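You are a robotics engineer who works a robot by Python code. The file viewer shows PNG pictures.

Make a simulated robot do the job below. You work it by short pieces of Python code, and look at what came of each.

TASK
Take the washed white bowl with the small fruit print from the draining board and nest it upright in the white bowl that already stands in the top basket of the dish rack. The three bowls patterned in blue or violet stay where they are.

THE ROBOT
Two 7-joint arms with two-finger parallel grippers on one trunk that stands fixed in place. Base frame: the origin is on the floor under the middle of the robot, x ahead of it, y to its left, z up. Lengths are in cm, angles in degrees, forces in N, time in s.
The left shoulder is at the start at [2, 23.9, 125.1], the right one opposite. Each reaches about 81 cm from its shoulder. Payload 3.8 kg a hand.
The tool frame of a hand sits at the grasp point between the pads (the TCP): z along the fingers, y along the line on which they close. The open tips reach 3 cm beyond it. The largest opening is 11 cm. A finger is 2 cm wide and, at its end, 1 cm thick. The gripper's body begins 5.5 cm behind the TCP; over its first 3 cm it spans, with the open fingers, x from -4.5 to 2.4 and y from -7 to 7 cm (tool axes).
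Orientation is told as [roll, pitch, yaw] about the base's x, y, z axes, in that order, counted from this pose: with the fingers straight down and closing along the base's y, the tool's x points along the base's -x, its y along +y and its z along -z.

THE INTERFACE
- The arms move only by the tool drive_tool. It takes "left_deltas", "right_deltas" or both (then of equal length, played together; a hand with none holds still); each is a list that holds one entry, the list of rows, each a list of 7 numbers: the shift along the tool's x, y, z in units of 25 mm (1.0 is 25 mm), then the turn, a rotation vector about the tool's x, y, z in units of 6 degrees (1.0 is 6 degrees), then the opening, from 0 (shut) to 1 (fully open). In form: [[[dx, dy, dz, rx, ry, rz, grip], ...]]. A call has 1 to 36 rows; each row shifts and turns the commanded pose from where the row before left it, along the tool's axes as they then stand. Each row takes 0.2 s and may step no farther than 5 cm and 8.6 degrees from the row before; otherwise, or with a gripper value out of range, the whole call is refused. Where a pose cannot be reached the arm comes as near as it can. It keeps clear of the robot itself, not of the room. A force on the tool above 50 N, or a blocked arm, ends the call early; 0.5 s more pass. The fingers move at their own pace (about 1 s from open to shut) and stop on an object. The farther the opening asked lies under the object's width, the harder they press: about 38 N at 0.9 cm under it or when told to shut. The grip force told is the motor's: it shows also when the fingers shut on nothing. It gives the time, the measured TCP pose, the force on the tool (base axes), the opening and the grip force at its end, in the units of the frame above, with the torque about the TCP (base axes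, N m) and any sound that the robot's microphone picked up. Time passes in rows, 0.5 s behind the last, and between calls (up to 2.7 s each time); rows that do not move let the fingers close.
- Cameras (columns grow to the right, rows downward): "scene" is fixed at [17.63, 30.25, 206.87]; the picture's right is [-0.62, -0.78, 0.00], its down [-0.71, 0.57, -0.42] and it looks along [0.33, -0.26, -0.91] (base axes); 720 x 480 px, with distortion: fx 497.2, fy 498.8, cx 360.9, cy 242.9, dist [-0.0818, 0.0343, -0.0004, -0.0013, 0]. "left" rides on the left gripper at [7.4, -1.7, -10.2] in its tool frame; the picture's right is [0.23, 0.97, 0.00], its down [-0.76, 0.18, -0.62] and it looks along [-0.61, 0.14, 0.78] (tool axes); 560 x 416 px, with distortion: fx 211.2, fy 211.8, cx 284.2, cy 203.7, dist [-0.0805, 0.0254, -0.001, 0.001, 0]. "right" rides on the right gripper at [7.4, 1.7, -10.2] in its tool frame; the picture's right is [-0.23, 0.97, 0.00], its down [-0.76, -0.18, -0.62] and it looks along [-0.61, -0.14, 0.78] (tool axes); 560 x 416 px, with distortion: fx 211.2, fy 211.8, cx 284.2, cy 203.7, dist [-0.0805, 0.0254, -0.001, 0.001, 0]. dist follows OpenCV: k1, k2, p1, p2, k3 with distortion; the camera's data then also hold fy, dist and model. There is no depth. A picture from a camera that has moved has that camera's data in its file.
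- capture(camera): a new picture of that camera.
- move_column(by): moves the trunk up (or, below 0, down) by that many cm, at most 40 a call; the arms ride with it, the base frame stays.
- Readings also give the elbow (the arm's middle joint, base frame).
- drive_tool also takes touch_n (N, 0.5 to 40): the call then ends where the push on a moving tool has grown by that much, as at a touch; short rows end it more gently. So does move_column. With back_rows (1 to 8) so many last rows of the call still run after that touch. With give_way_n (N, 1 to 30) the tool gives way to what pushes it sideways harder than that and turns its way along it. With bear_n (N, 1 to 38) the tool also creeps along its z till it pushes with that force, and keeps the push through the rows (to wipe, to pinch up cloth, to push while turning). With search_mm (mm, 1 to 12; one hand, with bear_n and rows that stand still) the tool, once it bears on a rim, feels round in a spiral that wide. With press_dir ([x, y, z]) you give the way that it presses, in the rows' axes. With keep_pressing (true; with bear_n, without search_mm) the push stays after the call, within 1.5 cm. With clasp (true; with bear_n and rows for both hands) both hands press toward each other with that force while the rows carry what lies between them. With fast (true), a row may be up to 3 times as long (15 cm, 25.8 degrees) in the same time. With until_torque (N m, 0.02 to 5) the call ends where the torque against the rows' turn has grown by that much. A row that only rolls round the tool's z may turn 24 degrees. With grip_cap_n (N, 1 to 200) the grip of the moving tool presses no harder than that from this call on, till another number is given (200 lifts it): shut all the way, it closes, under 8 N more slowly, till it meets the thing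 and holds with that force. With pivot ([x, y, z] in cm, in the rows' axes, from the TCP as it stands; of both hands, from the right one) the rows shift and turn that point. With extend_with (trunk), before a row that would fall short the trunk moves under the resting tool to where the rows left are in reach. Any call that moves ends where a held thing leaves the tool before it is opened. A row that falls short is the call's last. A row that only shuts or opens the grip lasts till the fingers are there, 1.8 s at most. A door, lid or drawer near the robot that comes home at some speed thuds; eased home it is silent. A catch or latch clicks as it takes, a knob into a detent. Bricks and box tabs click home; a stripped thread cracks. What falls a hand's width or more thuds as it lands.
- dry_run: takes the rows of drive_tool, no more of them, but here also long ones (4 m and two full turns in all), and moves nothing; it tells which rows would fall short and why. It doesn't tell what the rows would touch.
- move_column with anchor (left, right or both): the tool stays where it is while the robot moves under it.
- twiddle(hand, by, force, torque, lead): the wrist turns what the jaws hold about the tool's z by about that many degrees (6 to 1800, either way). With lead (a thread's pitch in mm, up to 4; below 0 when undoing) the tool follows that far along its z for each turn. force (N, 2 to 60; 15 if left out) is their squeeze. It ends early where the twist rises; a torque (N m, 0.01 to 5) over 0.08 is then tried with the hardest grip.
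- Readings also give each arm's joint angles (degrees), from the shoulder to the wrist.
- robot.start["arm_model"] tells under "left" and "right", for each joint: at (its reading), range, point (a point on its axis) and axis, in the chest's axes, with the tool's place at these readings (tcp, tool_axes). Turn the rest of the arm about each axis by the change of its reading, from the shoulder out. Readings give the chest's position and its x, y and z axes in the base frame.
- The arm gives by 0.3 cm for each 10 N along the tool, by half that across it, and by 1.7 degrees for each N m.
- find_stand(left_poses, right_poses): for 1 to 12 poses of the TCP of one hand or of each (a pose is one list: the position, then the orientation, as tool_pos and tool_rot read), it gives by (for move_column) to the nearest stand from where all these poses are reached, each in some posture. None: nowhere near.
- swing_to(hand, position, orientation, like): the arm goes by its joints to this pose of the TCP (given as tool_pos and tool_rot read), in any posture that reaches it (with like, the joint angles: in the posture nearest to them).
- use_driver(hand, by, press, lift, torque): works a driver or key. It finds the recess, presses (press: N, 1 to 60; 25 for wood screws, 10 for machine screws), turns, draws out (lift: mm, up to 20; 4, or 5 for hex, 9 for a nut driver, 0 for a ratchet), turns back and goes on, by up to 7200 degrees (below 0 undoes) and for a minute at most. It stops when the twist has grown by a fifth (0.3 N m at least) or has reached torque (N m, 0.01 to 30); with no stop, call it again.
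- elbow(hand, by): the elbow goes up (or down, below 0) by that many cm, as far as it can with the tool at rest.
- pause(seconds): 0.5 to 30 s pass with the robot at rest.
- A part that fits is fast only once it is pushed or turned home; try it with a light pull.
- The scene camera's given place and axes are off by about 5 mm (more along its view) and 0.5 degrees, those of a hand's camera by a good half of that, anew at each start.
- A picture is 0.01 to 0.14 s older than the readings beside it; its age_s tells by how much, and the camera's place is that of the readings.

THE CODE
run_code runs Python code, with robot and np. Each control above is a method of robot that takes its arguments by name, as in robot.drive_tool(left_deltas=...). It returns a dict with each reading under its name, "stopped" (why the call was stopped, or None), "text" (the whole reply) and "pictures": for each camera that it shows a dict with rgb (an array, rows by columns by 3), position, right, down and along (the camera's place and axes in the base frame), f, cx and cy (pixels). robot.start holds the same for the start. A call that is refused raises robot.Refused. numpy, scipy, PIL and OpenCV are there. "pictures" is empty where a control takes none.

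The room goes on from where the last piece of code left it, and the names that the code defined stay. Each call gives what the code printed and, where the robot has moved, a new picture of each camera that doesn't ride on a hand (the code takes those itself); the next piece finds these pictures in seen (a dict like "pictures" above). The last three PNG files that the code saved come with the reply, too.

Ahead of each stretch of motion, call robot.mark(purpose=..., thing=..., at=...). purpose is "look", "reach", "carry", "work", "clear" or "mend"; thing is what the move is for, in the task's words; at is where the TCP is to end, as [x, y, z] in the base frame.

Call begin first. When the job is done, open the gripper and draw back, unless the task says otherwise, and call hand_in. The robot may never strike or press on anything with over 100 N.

Request:
begin()

```text
The code runs in /workdir/runs/start0.
t: 0.0
left_tool_pos: [29.72, 19.7, 150.37]
left_tool_rot: [0.0, 0.0, 0.0]
left_ft_force: [0.0, -0.7, -0.4]
left_ft_torque: [0.02, 0.0, -0.03]
left_grip_width: 10.99
left_grip_force: 0.1
left_joint angles: [169.2, 25.8, -127.4, 76.6, 153.2, -115.2, 41.1]
left_elbow: [9.49, 35.86, 154.01]
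right_tool_pos: [28.82, -4.69, 147.85]
right_tool_rot: [0.0, 0.0, -0.1]
right_ft_force: [-0.4, -1.0, -0.4]
right_ft_torque: [-0.03, 0.0, -0.04]
right_grip_width: 10.99
right_grip_force: 0.1
right_joint angles: [147.3, 14.2, -90.0, 73.8, -36.7, 115.2, -107.6]
right_elbow: [19.21, -28.78, 151.88]
trunk travel left (down, up): [-34.8, 22.2]
chest position: [-0.09, -0.07, 125.12]
chest axes: [[1.0, -0.0002, 0.0], [0.0002, 1.0, 0.0], [0.0, 0.0, 1.0]]
at 0 s; pictures: scene
```

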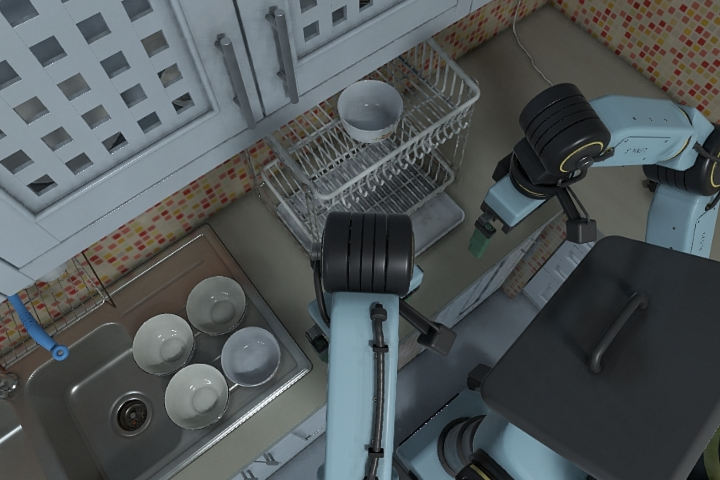

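```python
from PIL import Image
import cv2, json
print(robot.start.keys())
print(robot.start['arm_model'])
sc=robot.start['pictures']['scene']
print({k:v for k,v in sc.items() if k!='rgb'})
Image.fromarray(sc['rgb']).save('scene0.png')
L0=robot.capture(camera='left'); R0=robot.capture(camera='right')
print(L0.keys())
l=L0['pictures']['left']; r=R0['pictures']['right']
print({k:v for k,v in l.items() if k!='rgb'})
print({k:v for k,v in r.items() if k!='rgb'})
def up(p,name,box=None,s=2):
    im=Image.fromarray(p['rgb'])
    if box: im=im.crop(box)
    im=im.resize((int(im.width*s),int(im.height*s)),Image.LANCZOS); im.save(name)
up(l,'l0.png');up(r,'r0.png')
up(sc,'sc_bowls.png',(110,250,320,450),5)
```

```text
dict_keys(['stopped', 'text', 't', 'left_tool_pos', 'left_tool_rot', 'left_ft_force', 'left_ft_torque', 'left_grip_width', 'left_grip_force', 'left_joint angles', 'left_elbow', 'right_tool_pos', 'right_tool_rot', 'right_ft_force', 'right_ft_torque', 'right_grip_width', 'right_grip_force', 'right_joint angles', 'right_elbow', 'trunk travel left (down, up)', 'chest position', 'chest axes', 'pictures', 'arm_model'])
{'left': {'at': [169.24, 25.78, -127.35, 76.56, 153.23, -115.17, 41.13], 'range': [[-66.0, 170.0], [-23.0, 147.0], [-147.0, 147.0], [2.0, 144.0], [-164.0, 164.0], [-115.0, 115.0], [-172.0, 172.0]], 'point': [[2.0, 16.98, 0.0], [2.0, 23.88, 0.0], [3.63, 28.09, 8.56], [9.37, 35.79, 29.19], [15.89, 31.86, 35.63], [29.69, 19.82, 44.25], [29.69, 19.82, 38.75]], 'axis': [[0.0, -1.0, 0.0], [-0.9824, 0.0, 0.1867], [-0.1681, -0.435, -0.8846], [0.7317, 0.5463, -0.4077], [-0.6816, 0.5951, -0.4259], [-0.6577, -0.7532, 0.0002], [-0.0004, 0.0006, 1.0]], 'slides': [False, False, False, False, False, False, False], 'tcp': [29.69, 19.81, 25.25], 'tool_axes': [[-1.0, 0.0001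, -0.0004], [0.0001, 1.0, -0.0006], [0.0004, -0.0006, -1.0]]}, 'right': {'at': [147.28, 14.23, -90.03, 73.82, -36.65, 115.16, -107.56], 'range': [[-66.0, 170.0], [-23.0, 147.0], [-147.0, 147.0], [2.0, 144.0], [-164.0, 164.0], [-115.0, 115.0], [-172.0, 172.0]], 'point': [[2.0, -16.98, 0.0], [2.0, -23.88, 0.0], [7.07, -26.26, 7.89], [19.29, -28.94, 26.9], [23.27, -22.23, 33.1], [28.82, -4.77, 41.72], [28.82, -4.77, 36.22]], 'axis': [[0.0, -1.0, 0.0], [0.8413, 0.0, -0.5405], [0.5239, -0.2459, 0.8155], [-0.8413, 0.0004, 0.5406], [0.274, 0.8624, 0.4257], [-0.9531, 0.3026, 0.0005], [-0.0003, 0.0008, -1.0]], 'slides': [False, False, False, False, False, False, False], 'tcp': [28.81, -4.76, 22.72], 'tool_axes': [[-1.0, 0.0009, 0.0003], [0.0009, 1.0, 0.0008], [-0.0003, 0.0008, -1.0]]}}
{'position': array([ 17.63,  30.25, 206.87]), 'right': array([-0.6228, -0.7824,  0.    ]), 'down': array([-0.7108,  0.5658, -0.418 ]), 'along': array([ 0.327 , -0.2603, -0.9085]), 'f': 497.2, 'cx': 360.9, 'cy': 242.9, 'fy': 498.8, 'dist': array([-0.0818,  0.0343, -0.0004, -0.0013,  0.    ]), 'model': 'radial', 'age_s': 0.139}
dict_keys(['stopped', 'text', 'taken', 'pictures'])
{'position': array([ 22.46,  18.04, 160.51]), 'right': array([-2.266e-01,  9.740e-01, -6.000e-04]), 'down': array([0.7617, 0.1776, 0.6231]), 'along': array([ 0.6069,  0.1407, -0.7822]), 'f': 211.2, 'cx': 284.2, 'cy': 203.7, 'fy': 211.8, 'dist': array([-0.0805,  0.0254, -0.001 ,  0.001 ,  0.    ]), 'model': 'radial', 'age_s': 0.117}
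{'position': array([ 21.55,  -3.14, 158.17]), 'right': array([2.279e-01, 9.737e-01, 7.000e-04]), 'down': array([ 0.7616, -0.1788,  0.6228]), 'along': array([ 0.6066, -0.1415, -0.7824]), 'f': 211.2, 'cx': 284.2, 'cy': 203.7, 'fy': 211.8, 'dist': array([-0.0805,  0.0254, -0.001 ,  0.001 ,  0.    ]), 'model': 'radial', 'age_s': 0.11}
at 0 s; pictures: l0.png, r0.png, sc_bowls.png
```

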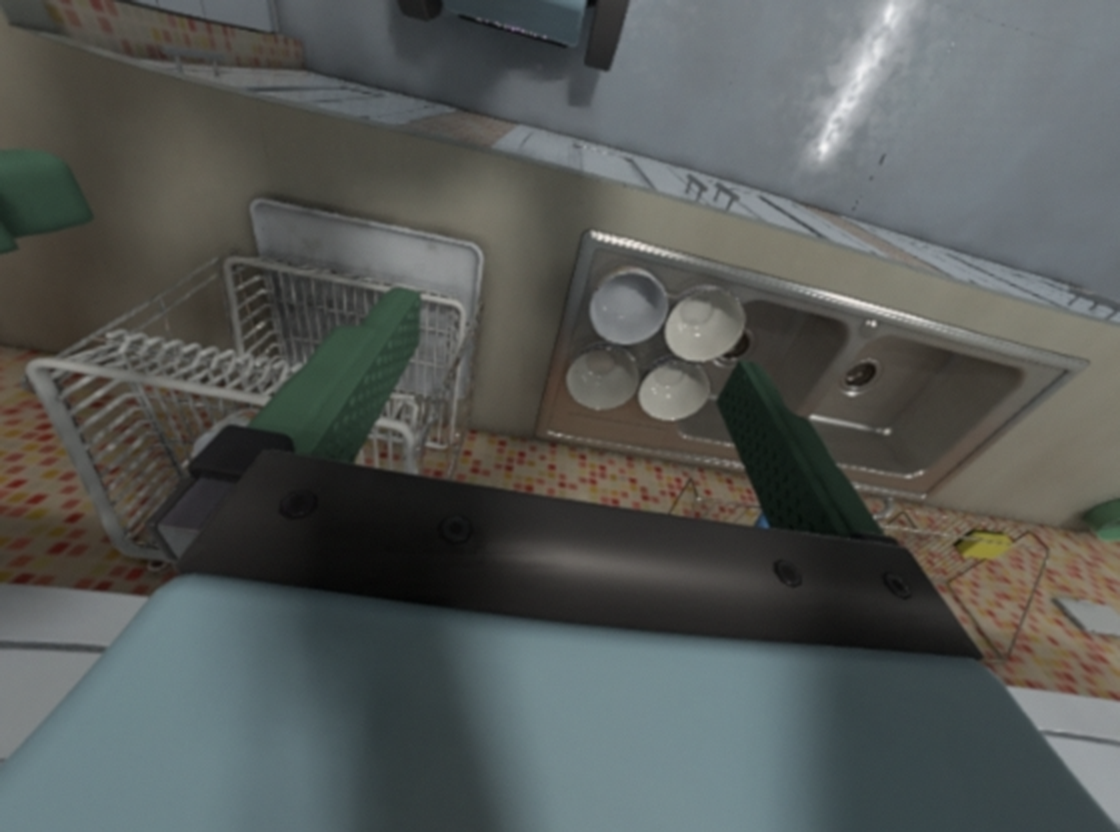

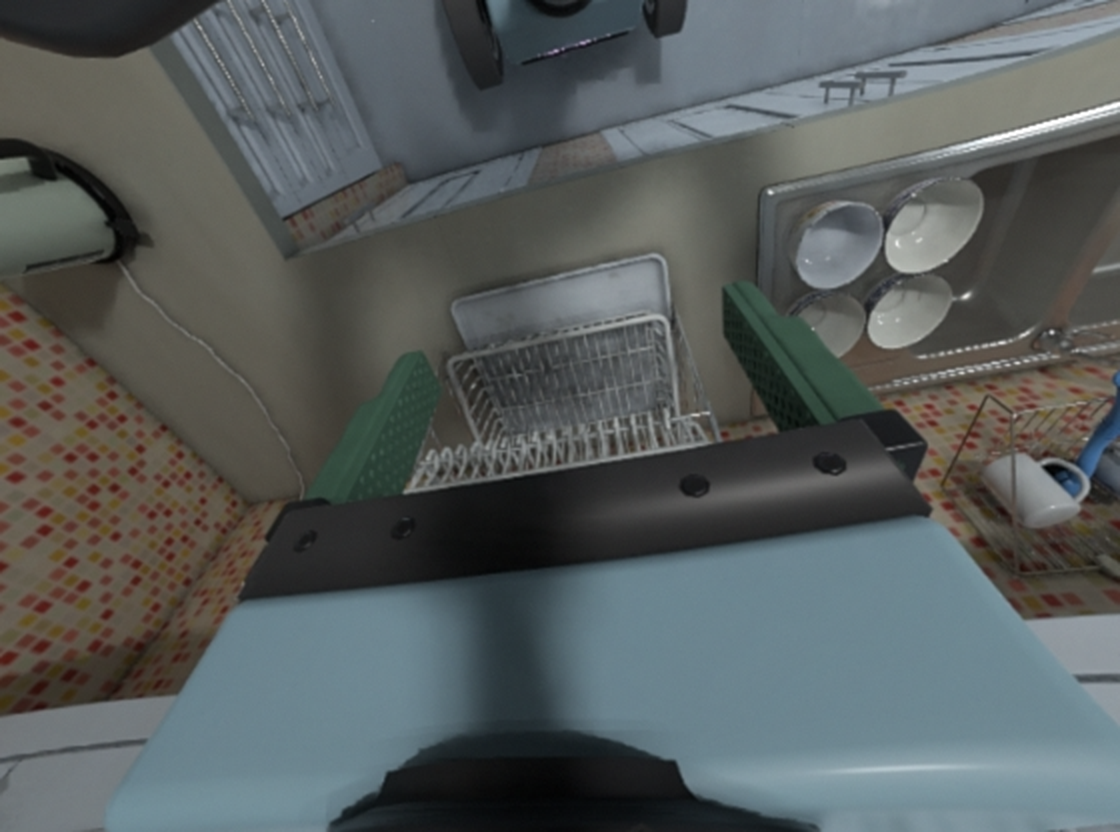

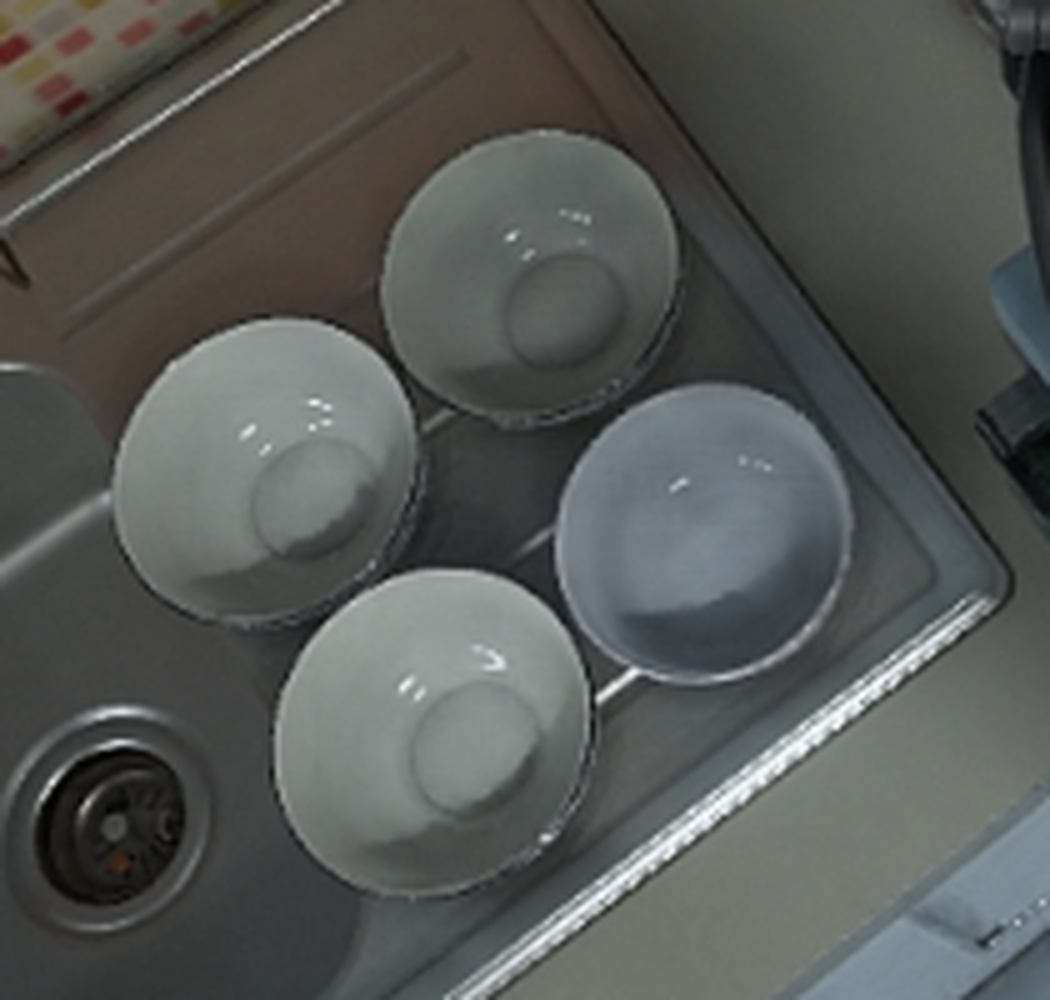

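```python
up(r,'r_b.png',(380,75,505,190),8)
up(sc,'sc_rack.png',(240,20,500,280),4)
up(l,'l_b.png',(270,120,390,220),8)
```

```text
at 0 s; pictures: r_b.png, sc_rack.png, l_b.png
```

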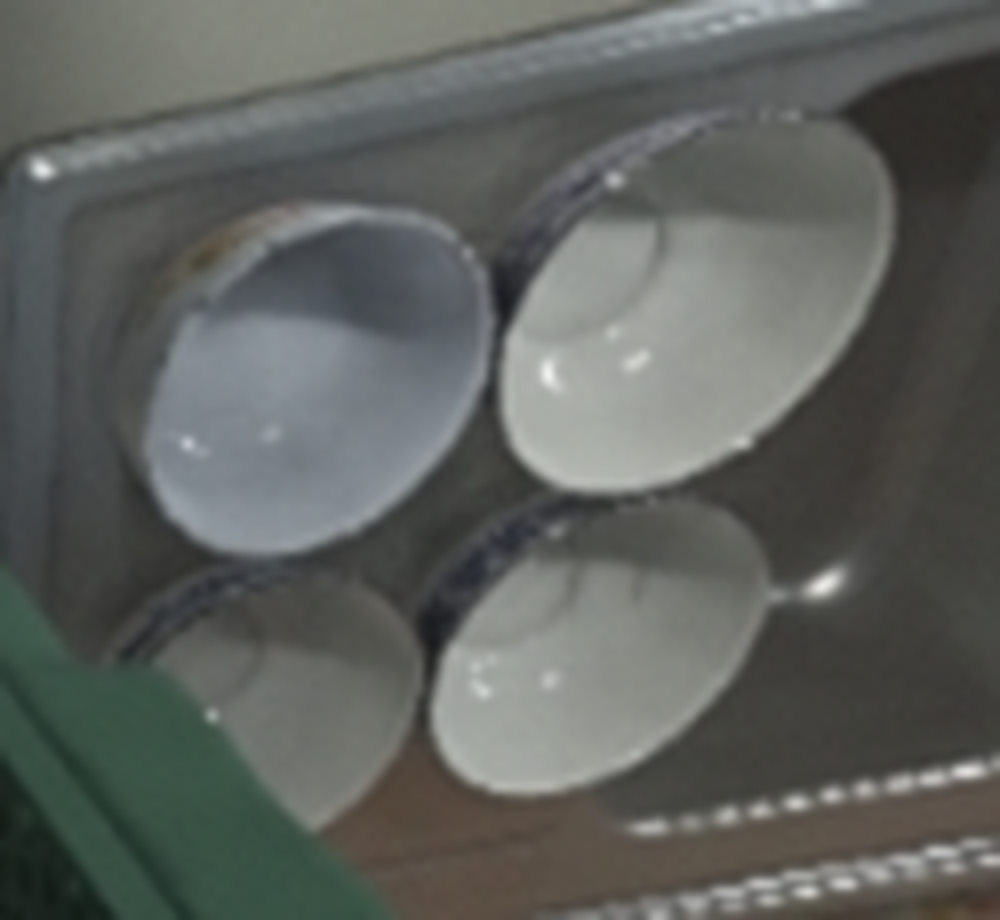

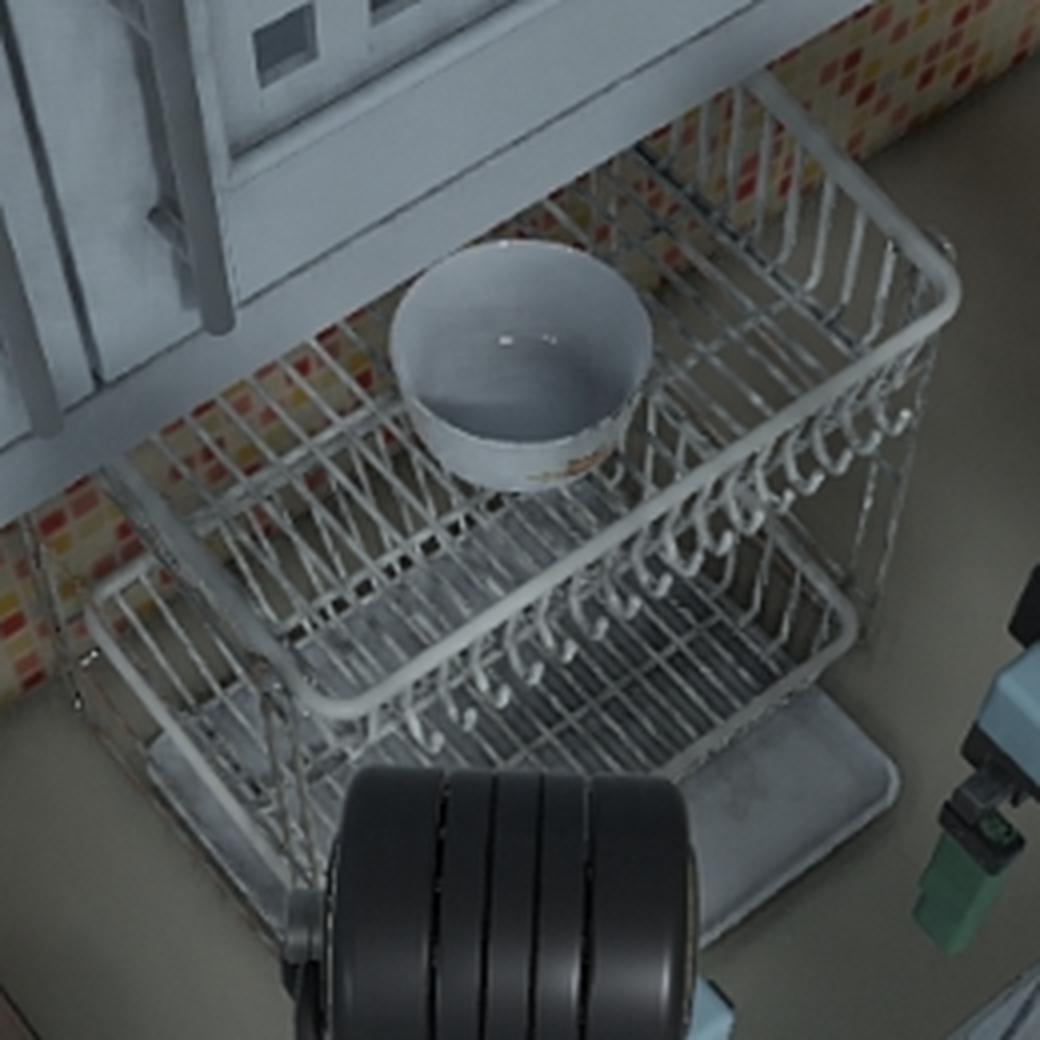

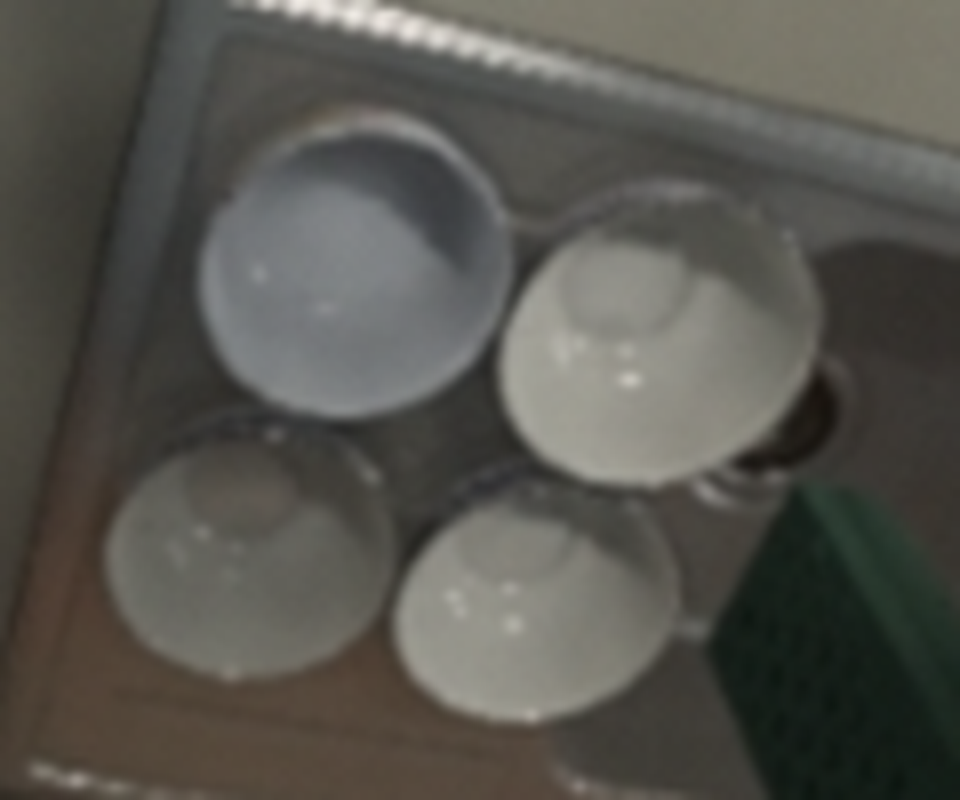

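```python
from scipy.optimize import least_squares
from scipy.spatial.transform import Rotation as Rot
np.set_printoptions(precision=2,suppress=True,linewidth=150)
def Kd(p): return np.array([[p['f'],0,p['cx']],[0,p['fy'],p['cy']],[0,0,1.]]),np.array(p['dist'],float)
def Rc(p): return np.array([p['right'],p['down'],p['along']],float)
def ray(p,uv):
    K,d=Kd(p); uv=np.array(uv,float).reshape(-1,1,2)
    n=cv2.undistortPointsIter(uv,K,d,None,None,(3,100,1e-9)).reshape(-1,2)
    v=np.c_[n,np.ones(len(n))]@Rc(p)
    return v/np.linalg.norm(v,axis=1,keepdims=True)
def proj(p,X):
    K,d=Kd(p); X=np.array(X,float).reshape(-1,3)
    c=(X-p['position'])@Rc(p).T
    return cv2.projectPoints(c,np.zeros(3),np.zeros(3),K,d)[0].reshape(-1,2)
def onz(p,uv,z):
    v=ray(p,uv); t=(z-p['position'][2])/v[:,2]
    return p['position']+v*t[:,None]
def tri(obs):
    A=np.zeros((3,3));b=np.zeros(3)
    for p,uv in obs:
        v=ray(p,uv)[0]; M=np.eye(3)-np.outer(v,v); A+=M; b+=M@p['position']
    X=np.linalg.solve(A,b)
    return X,[np.round(proj(p,X)[0]-np.array(uv),1) for p,uv in obs]
def cz(pts,box,s): return (np.array(pts,float)+0.5)/s-0.5+np.array(box[:2])
# target rim pts
s_t=cz([(553,545),(580,455),(640,402),(720,381),(800,410),(845,475),(853,520),(835,600),(780,660),(700,685),(620,665),(570,610)],(110,250),5)
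l_t=cz([(198,275),(225,205),(290,140),(370,112),(440,130),(495,195),(513,260),(490,335),(420,400),(340,420),(260,400),(215,345)],(270,120),8)
r_t=cz([(143,450),(170,335),(240,255),(340,207),(420,210),(480,260),(495,330),(465,420),(380,510),(270,555),(190,535)],(380,75),8)
def fitcirc(obs,x0):
    def f(x):
        out=[]
        for p,uv in obs:
            P=onz(p,uv,x[2]); out+=list(np.hypot(P[:,0]-x[0],P[:,1]-x[1])-x[3])
        return out
    s=least_squares(f,x0); return s.x,np.std(s.fun)
print(fitcirc([(sc,s_t),(l,l_t),(r,r_t)],[45,35,95,6]))
print(fitcirc([(sc,s_t),(l,l_t)],[45,35,95,6]))
print(fitcirc([(sc,s_t),(r,r_t)],[45,35,95,6]))
print(fitcirc([(l,l_t),(r,r_t)],[45,35,95,6]))
# sink corner
print(tri([(sc,cz([(1008,585)],(110,250),5)[0]),(l,cz([(590,230)],(0,0),2)[0]),(r,cz([(763,187)],(0,0),2)[0])]))
# rack top near-left corner, near-right
print(tri([(sc,cz([(335,708)],(240,20),4)[0]),(l,cz([(410,430)],(0,0),2)[0])]))
print(tri([(sc,cz([(953,295)],(240,20),4)[0]),(l,cz([(36,368)],(0,0),2)[0])]))
s_r=cz([(390,345),(410,290),(460,252),(520,240),(590,255),(640,297),(653,345),(635,395),(585,430),(520,443),(455,428),(408,392)],(240,20),4)
for z in [120,125,130,135,140]:
    P=onz(sc,s_r,z); 
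    s=least_squares(lambda x:np.hypot(P[:,0]-x[0],P[:,1]-x[1])-x[2],[50,0,6]); print(z,s.x,np.std(s.fun))
up(l,'l_rack.png',(0,90,260,320),4)
```

```text
(array([53.09, 35.87, 88.48,  7.29]), np.float64(0.4388968459272524))
(array([52.29, 35.5 , 91.36,  7.08]), np.float64(0.33473922158000546))
(array([53.04, 35.56, 88.55,  7.24]), np.float64(0.371708604471499))
(array([53.91, 37.04, 86.11,  7.55]), np.float64(0.2661547138295396))
(array([43.18, 25.86, 81.17]), [array([-0.2,  4.1]), array([-2.3, -0.1]), array([0.8, 1.9])])
(array([ 60.67,   5.98, 121.65]), [array([-2.2,  1.9]), array([-2.4, -0. ])])
(array([ 60.67, -36.79, 121.89]), [array([-1.2, -0.1]), array([-1.5, -0.8])])
120 [ 74.04 -17.3    7.23] 0.06383689240775195
125 [ 70.79 -14.56   6.81] 0.060162615188468445
130 [ 67.55 -11.83   6.4 ] 0.056488337969188555
135 [64.3  -9.09  5.98] 0.05281406074990833
140 [61.05 -6.35  5.56] 0.049139783530634584
at 0 s; pictures: l_rack.png
```

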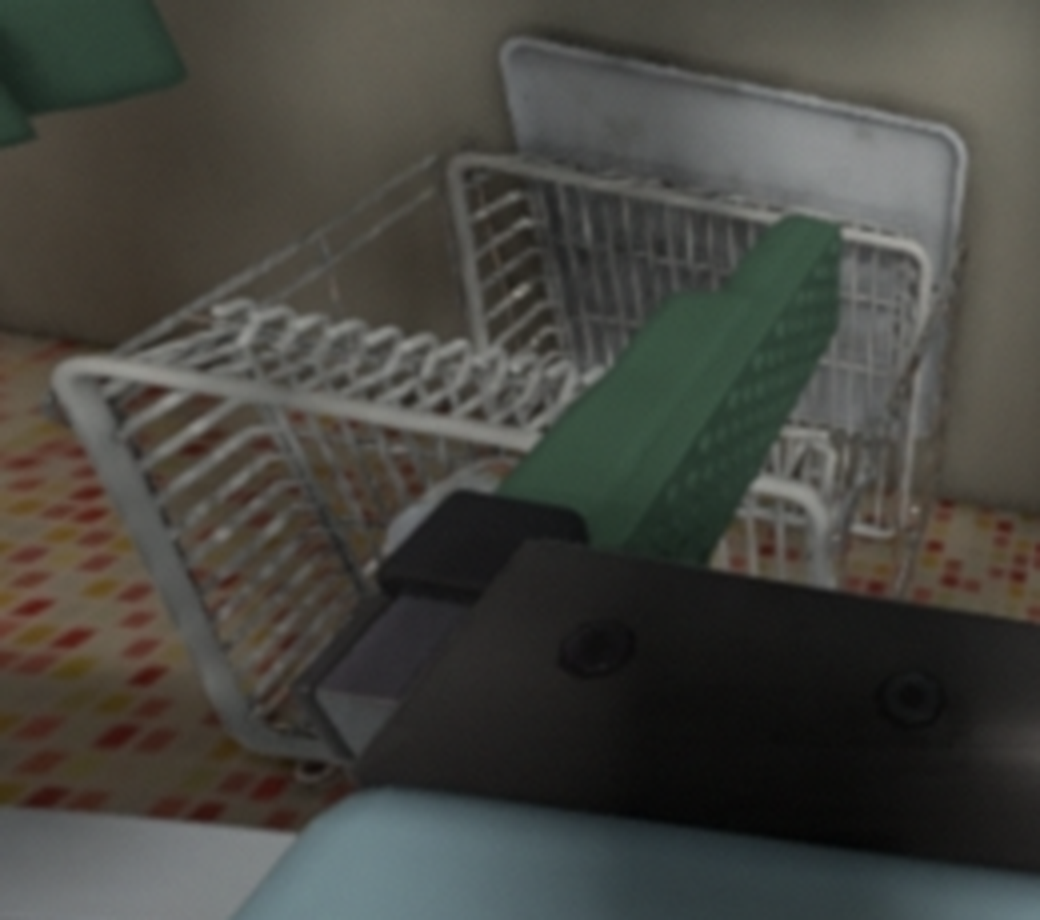

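```python
def line_y(obs,x0):
    # line parallel to y: (x,z)
    def f(x):
        o=[]
        for p,uv in obs:
            v=ray(p,uv)
            for w in v:
                n=np.cross(w,[0,1,0]); n/=np.linalg.norm(n)
                o.append(n@(np.array([x[0],0,x[1]])-p['position']))
        return o
    s=least_squares(f,x0); return s.x,s.fun
print(line_y([(sc,cz([(0,525),(870,5)],(240,20),4)),(l,cz([(2,585),(145,595),(1010,688),(1118,700)],(0,0),2)),(r,cz([(2,715),(170,697),(1025,620),(1118,615)],(0,0),2))],[65,140]))
# door lower edge
print(line_y([(sc,cz([(100,385),(240,305),(760,5)],(240,20),4)),(l,cz([(2,645),(105,647),(1050,730),(1118,738)],(0,0),2)),(r,cz([(2,762),(145,742),(1075,675),(1118,675)],(0,0),2))],[65,140]))
# counter front edge
print(line_y([(sc,[(327,403),(200,480)]),(l,cz([(300,92),(700,205),(1100,318)],(0,0),2)),(r,cz([(290,258),(790,125),(1100,42)],(0,0),2))],[40,82]))
up(sc,'sc_full.png',None,2)
```

```text
(array([ 64.07, 143.69]), array([-0.07,  0.17, -0.29, -0.12, -0.82, -0.61,  0.67,  0.35,  0.41,  0.32]))
(array([ 64.07, 147.68]), array([-0.12,  0.  ,  0.22, -0.4 , -0.26, -0.56, -0.41,  0.28,  0.33,  0.49,  0.44]))
(array([ 24.87, 145.05]), array([-1.02, -3.11,  0.48,  0.11,  0.16,  1.11,  1.15,  1.13]))
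at 0 s; pictures: sc_full.png
```

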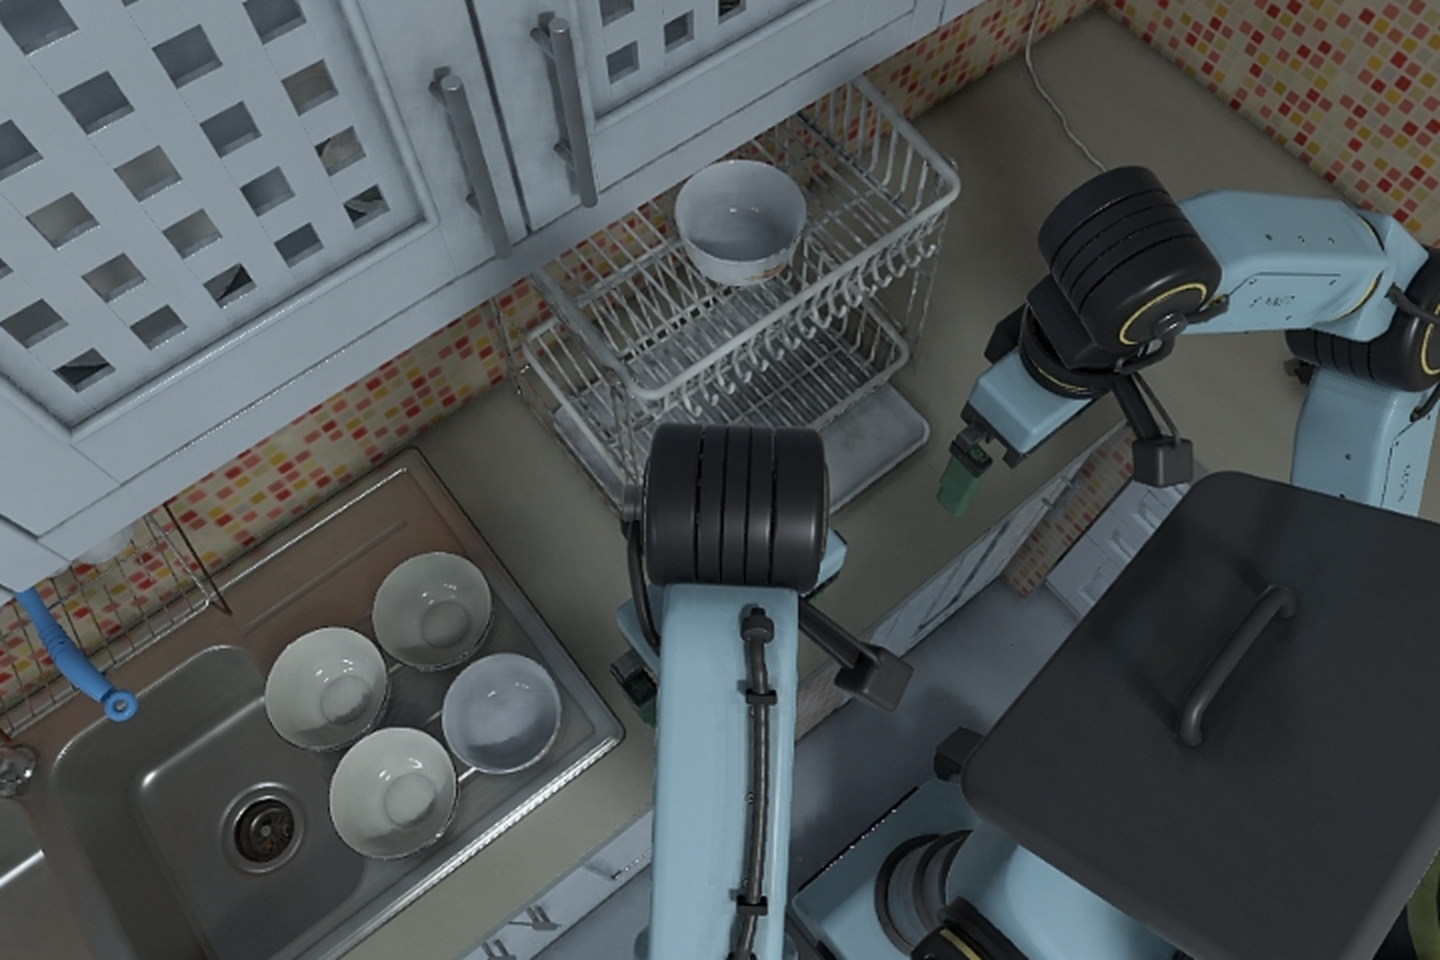

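```python
def ortho(p,z,xr,yr,res=0.1):
    xs=np.arange(xr[1],xr[0],-res); ys=np.arange(yr[1],yr[0],-res)
    X,Y=np.meshgrid(xs,ys,indexing='ij')
    P=np.c_[X.ravel(),Y.ravel(),np.full(X.size,z)]
    uv=proj(p,P).astype(np.float32).reshape(X.shape+(2,))
    im=cv2.remap(p['rgb'],uv[...,0],uv[...,1],cv2.INTER_CUBIC)
    return im
def grid(im,xr,yr,res,step=10):
    im=im.copy()
    for x in np.arange(np.ceil(xr[0]/step)*step,xr[1],step):
        rr=int((xr[1]-x)/res); cv2.line(im,(0,rr),(12,rr),(255,255,0),1); cv2.putText(im,str(int(x)),(14,rr+4),0,0.4,(255,255,0),1)
        for y in np.arange(np.ceil(yr[0]/step)*step,yr[1],step):
            c=int((yr[1]-y)/res); cv2.drawMarker(im,(c,rr),(255,255,0),0,6,1)
    for y in np.arange(np.ceil(yr[0]/step)*step,yr[1],step):
        c=int((yr[1]-y)/res); cv2.putText(im,str(int(y)),(c-8,12),0,0.4,(255,255,0),1)
    return im
xr=(30,100);yr=(-50,90)
for p,n in [(sc,'o_s.png'),(l,'o_l.png'),(r,'o_r.png')]:
    im=ortho(p,81,xr,yr); im=np.clip(im*1.4,0,255).astype(np.uint8)
    Image.fromarray(grid(im,xr,yr,0.1)).save(n)
```

```text
at 0 s; pictures: o_s.png, o_l.png, o_r.png
```

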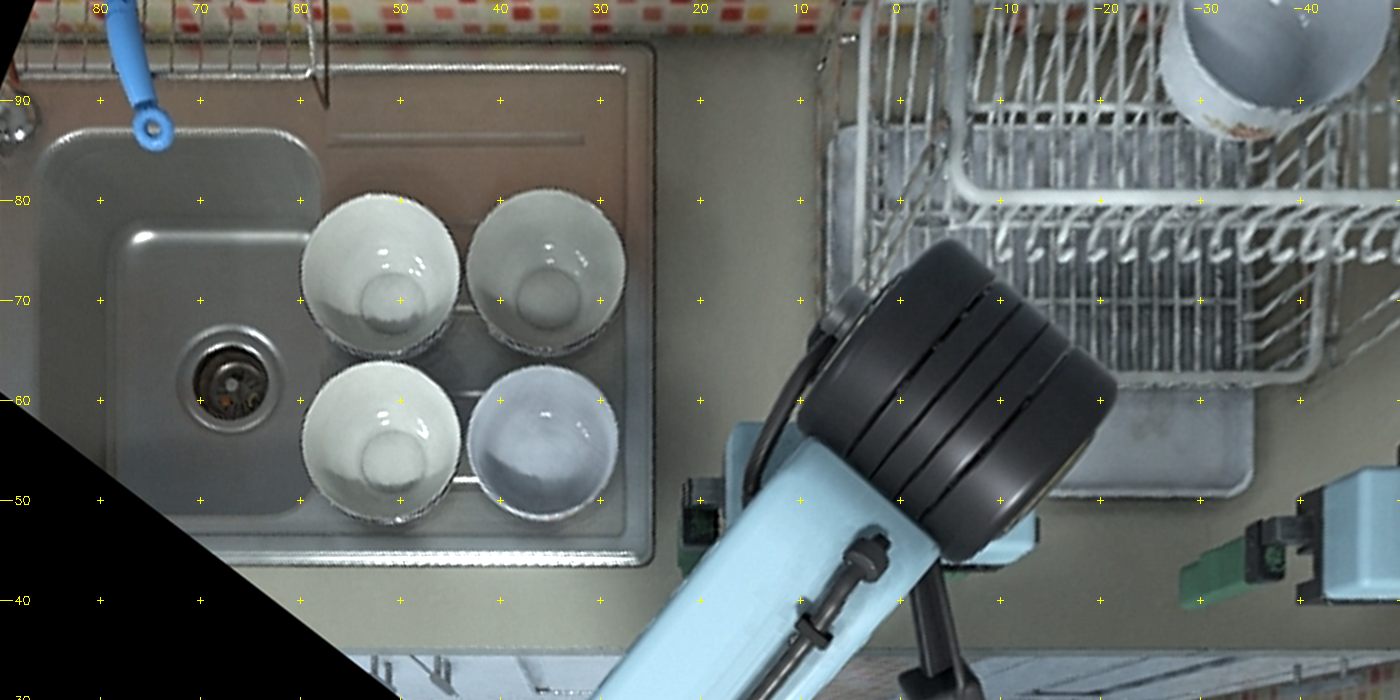

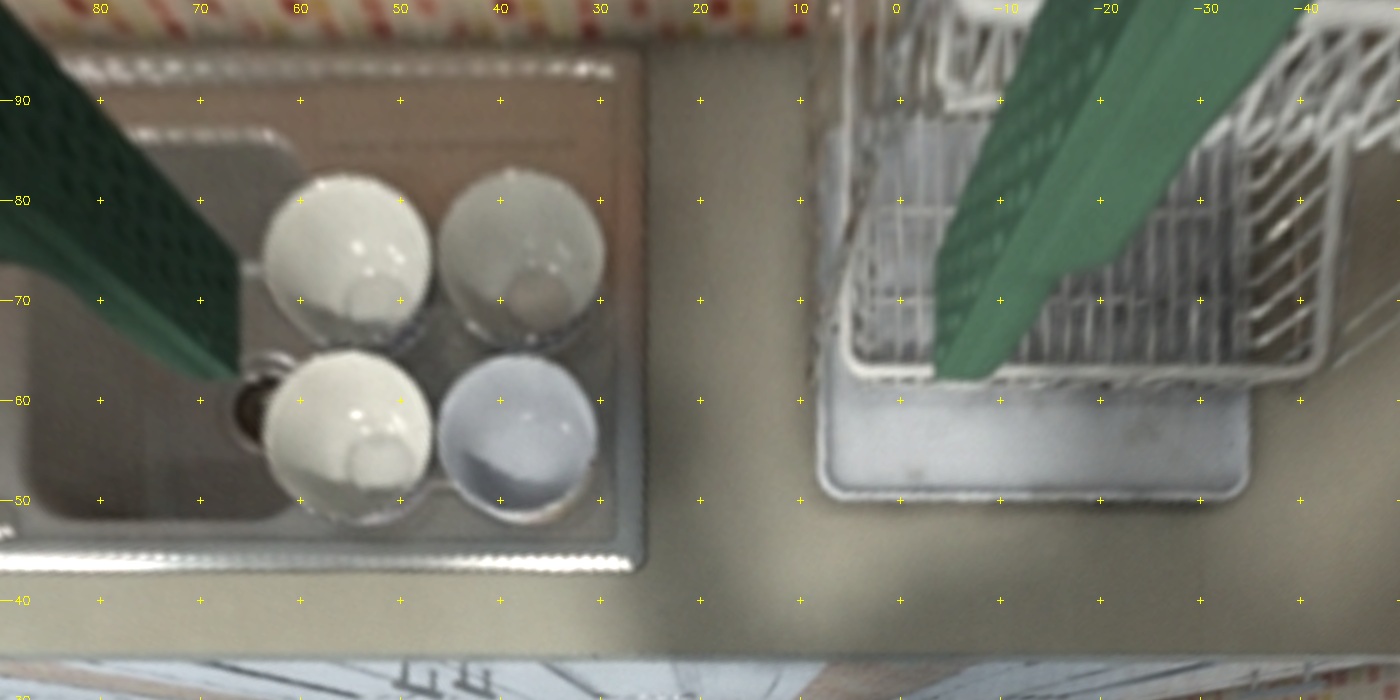

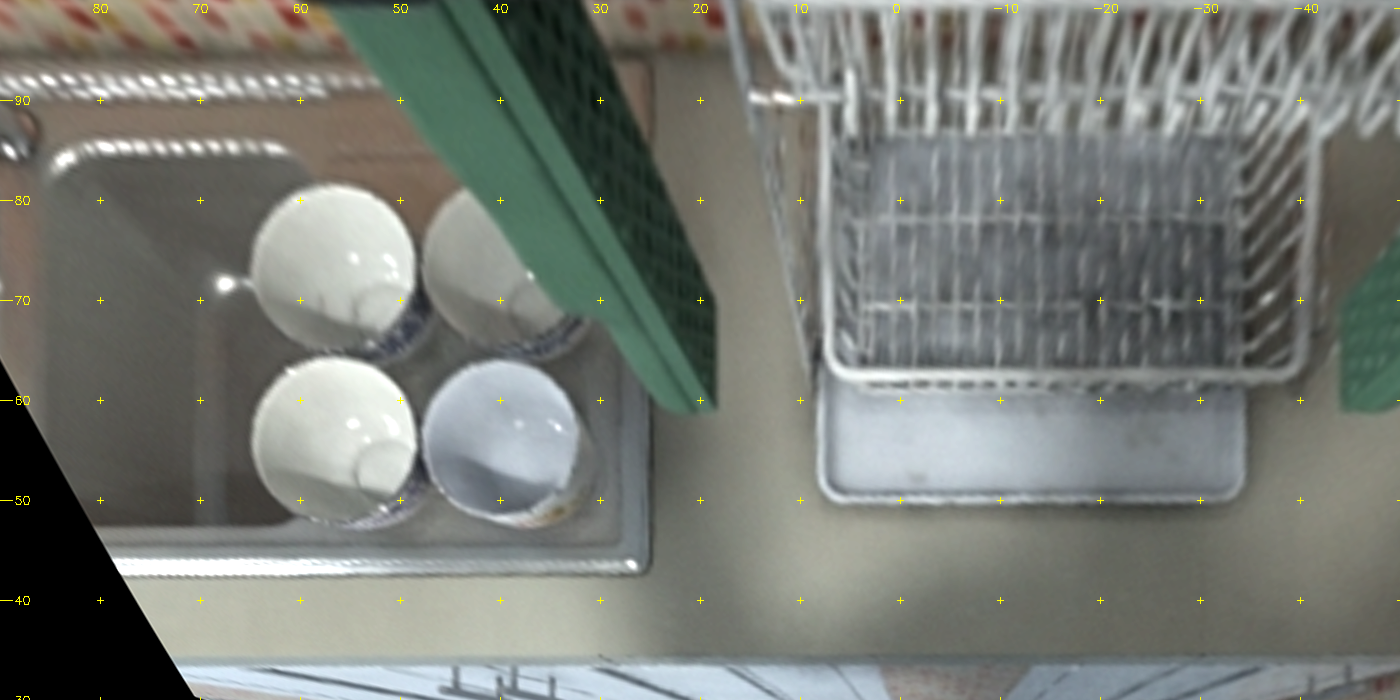

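```python
R0m=np.diag([-1.,1,-1])
def rpy2R(rpy): return Rot.from_euler('xyz',rpy,degrees=True).as_matrix()@R0m
def R2rpy(R): return Rot.from_matrix(R@R0m.T).as_euler('xyz',degrees=True)
def graspR(az,theta,lean,chir):
    # az: azimuth of the pinch on rim; chir=+1: fingers head anticlockwise; camera trailing/below
    a=np.radians(az); e=np.array([np.cos(a),np.sin(a),0]); t=chir*np.array([-np.sin(a),np.cos(a),0]); k=np.array([0,0,1.])
    al=np.radians(lean); th=np.radians(theta)
    w=k*np.cos(al)+e*np.sin(al)      # up along wall
    z=t*np.sin(th)-w*np.cos(th); x=-t*np.cos(th)-w*np.sin(th); y=np.cross(z,x)
    return np.c_[x,y,z],e,t,w
def graspP(C,az,theta,lean,chir,s=1.0,Rm=7.0):
    # finger's centre line crosses the rim at s beyond the TCP
    R,e,t,w=graspR(az,theta,lean,chir)
    mid=(3-s)/2*np.sin(np.radians(theta))
    P=np.array(C)+Rm*e-mid*t-s*R[:,2]
    return P,R
def pose(P,R): return [float(v) for v in np.r_[P,R2rpy(R)]]
CA=np.array([53.2,36,87.5]); CB=np.array([74,-17.2,122.5])
for hand,C in [('right',CA),('left',CB)]:
    ok=[]
    for chir in (1,-1):
        for az in range(0,360,30):
            for th in (40,60):
                P,R=graspP(C,az,th,12,chir)
                W=P-19*R[:,2]; sh=np.array([2,23.9 if hand=='left' else -23.9])
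                d=np.linalg.norm(W[:2]-sh)
                if d<65.5:
                    q=robot.find_stand(**{hand+'_poses':[pose(P,R)]})
                    ok.append((chir,az,th,round(d,1),q.get('by')))
    print(hand,ok)
print(q)
P,R=graspP(CB,-120,40,12,1); print(pose(P,R), robot.find_stand(right_poses=[pose(P,R)])['text'])
P,R=graspP(CA,140,0,12,-1); print(pose(P,R), robot.find_stand(left_poses=[pose(P,R)])['text'])
def draw(p,pts,name,box,s,lines=None):
    im=np.array(Image.fromarray(p['rgb']).crop(box).resize((int((box[2]-box[0])*s),int((box[3]-box[1])*s)),Image.LANCZOS))
    im=np.clip(im*1.3,0,255).astype(np.uint8)
    tr=lambda X:(proj(p,X)-np.array(box[:2])+0.5)*s-0.5
    for X in pts:
        for u in tr(X): cv2.circle(im,(int(round(u[0])),int(round(u[1]))),2,(255,0,0),-1)
    for X in (lines or []):
        cv2.polylines(im,[np.round(tr(X)*16).astype(np.int32)],False,(255,255,0),1,cv2.LINE_AA,4)
    Image.fromarray(im).save(name)
def circ(C,r,n=(0,0,1),N=60):
    n=np.array(n,float);n/=np.linalg.norm(n); a=np.cross(n,[1,0.1,0.2]);a/=np.linalg.norm(a);b=np.cross(n,a)
    t=np.linspace(0,2*np.pi,N); return np.array(C)+r*(np.outer(np.cos(t),a)+np.outer(np.sin(t),b))
def boxl(lo,hi):
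    x0,y0,z0=lo;x1,y1,z1=hi
    return np.array([(x0,y0,z0),(x1,y0,z0),(x1,y1,z0),(x0,y1,z0),(x0,y0,z0),(x0,y0,z1),(x1,y0,z1),(x1,y0,z0),(x1,y0,z1),(x1,y1,z1),(x1,y1,z0),(x1,y1,z1),(x0,y1,z1),(x0,y1,z0),(x0,y1,z1),(x0,y0,z1)],float)
Pr=np.array(robot.start['right_tool_pos']);Rr=rpy2R(robot.start['right_tool_rot'])
Wr=Pr-19*Rr[:,2]; ax=np.array([-0.9531,0.3026,0])
lines=[circ(Wr+3.5*ax,4.2,ax),circ(Wr-3.5*ax,4.2,ax),Pr+boxl((-4.5,-7,-8.5),(2.4,7,-5.5))@Rr.T,Pr+boxl((-1,5.5,-3),(1,6.5,3))@Rr.T,r['position']+boxl((-1.5,-1.5,-2.5),(1.5,1.5,0))@Rc(r)]
draw(sc,[r['position'],Pr,Wr],'m_r.png',(450,70,640,280),5,lines)
Pl=np.array(robot.start['left_tool_pos']);Rl=rpy2R(robot.start['left_tool_rot'])
Wl=Pl-19*Rl[:,2]; ax=np.array([-0.6577,-0.7532,0])
lines=[circ(Wl+3.5*ax,4.2,ax),circ(Wl-3.5*ax,4.2,ax),Pl+boxl((-4.5,-7,-8.5),(2.4,7,-5.5))@Rl.T,l['position']+boxl((-1.5,-1.5,-2.5),(1.5,1.5,0))@Rc(l)]
draw(sc,[l['position'],Pl,Wl],'m_l.png',(290,190,480,390),5,lines)
```

```text
right [(1, 270, 40, np.float64(62.4), None), (1, 270, 60, np.float64(60.6), None), (1, 300, 40, np.float64(62.9), None), (1, 300, 60, np.float64(58.7), -30.0), (1, 330, 60, np.float64(63.8), None), (-1, 150, 40, np.float64(64.1), None), (-1, 150, 60, np.float64(59.5), None), (-1, 180, 40, np.float64(61.9), None), (-1, 180, 60, np.float64(59.3), None), (-1, 210, 40, np.float64(65.4), None)]
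left [(1, 210, 60, np.float64(62.6), None), (1, 240, 60, np.float64(65.3), None), (-1, 60, 60, np.float64(65.4), None), (-1, 90, 60, np.float64(62.6), None)]
{'stopped': None, 'text': 'by: None', 'by': None, 'pictures': {}}
[69.30702440384195, -22.75732173248042, 123.24930453409229, 15.507892018560792, -38.957308416592696, -39.89614584740761] by: 10.0
[47.678419302756744, 40.63315632657241, 88.4781476007338, -12.000000000000004, 0.0, 49.99999999999999] by: 0.0
at 0 s; pictures: scene, m_r.png, m_l.png
```

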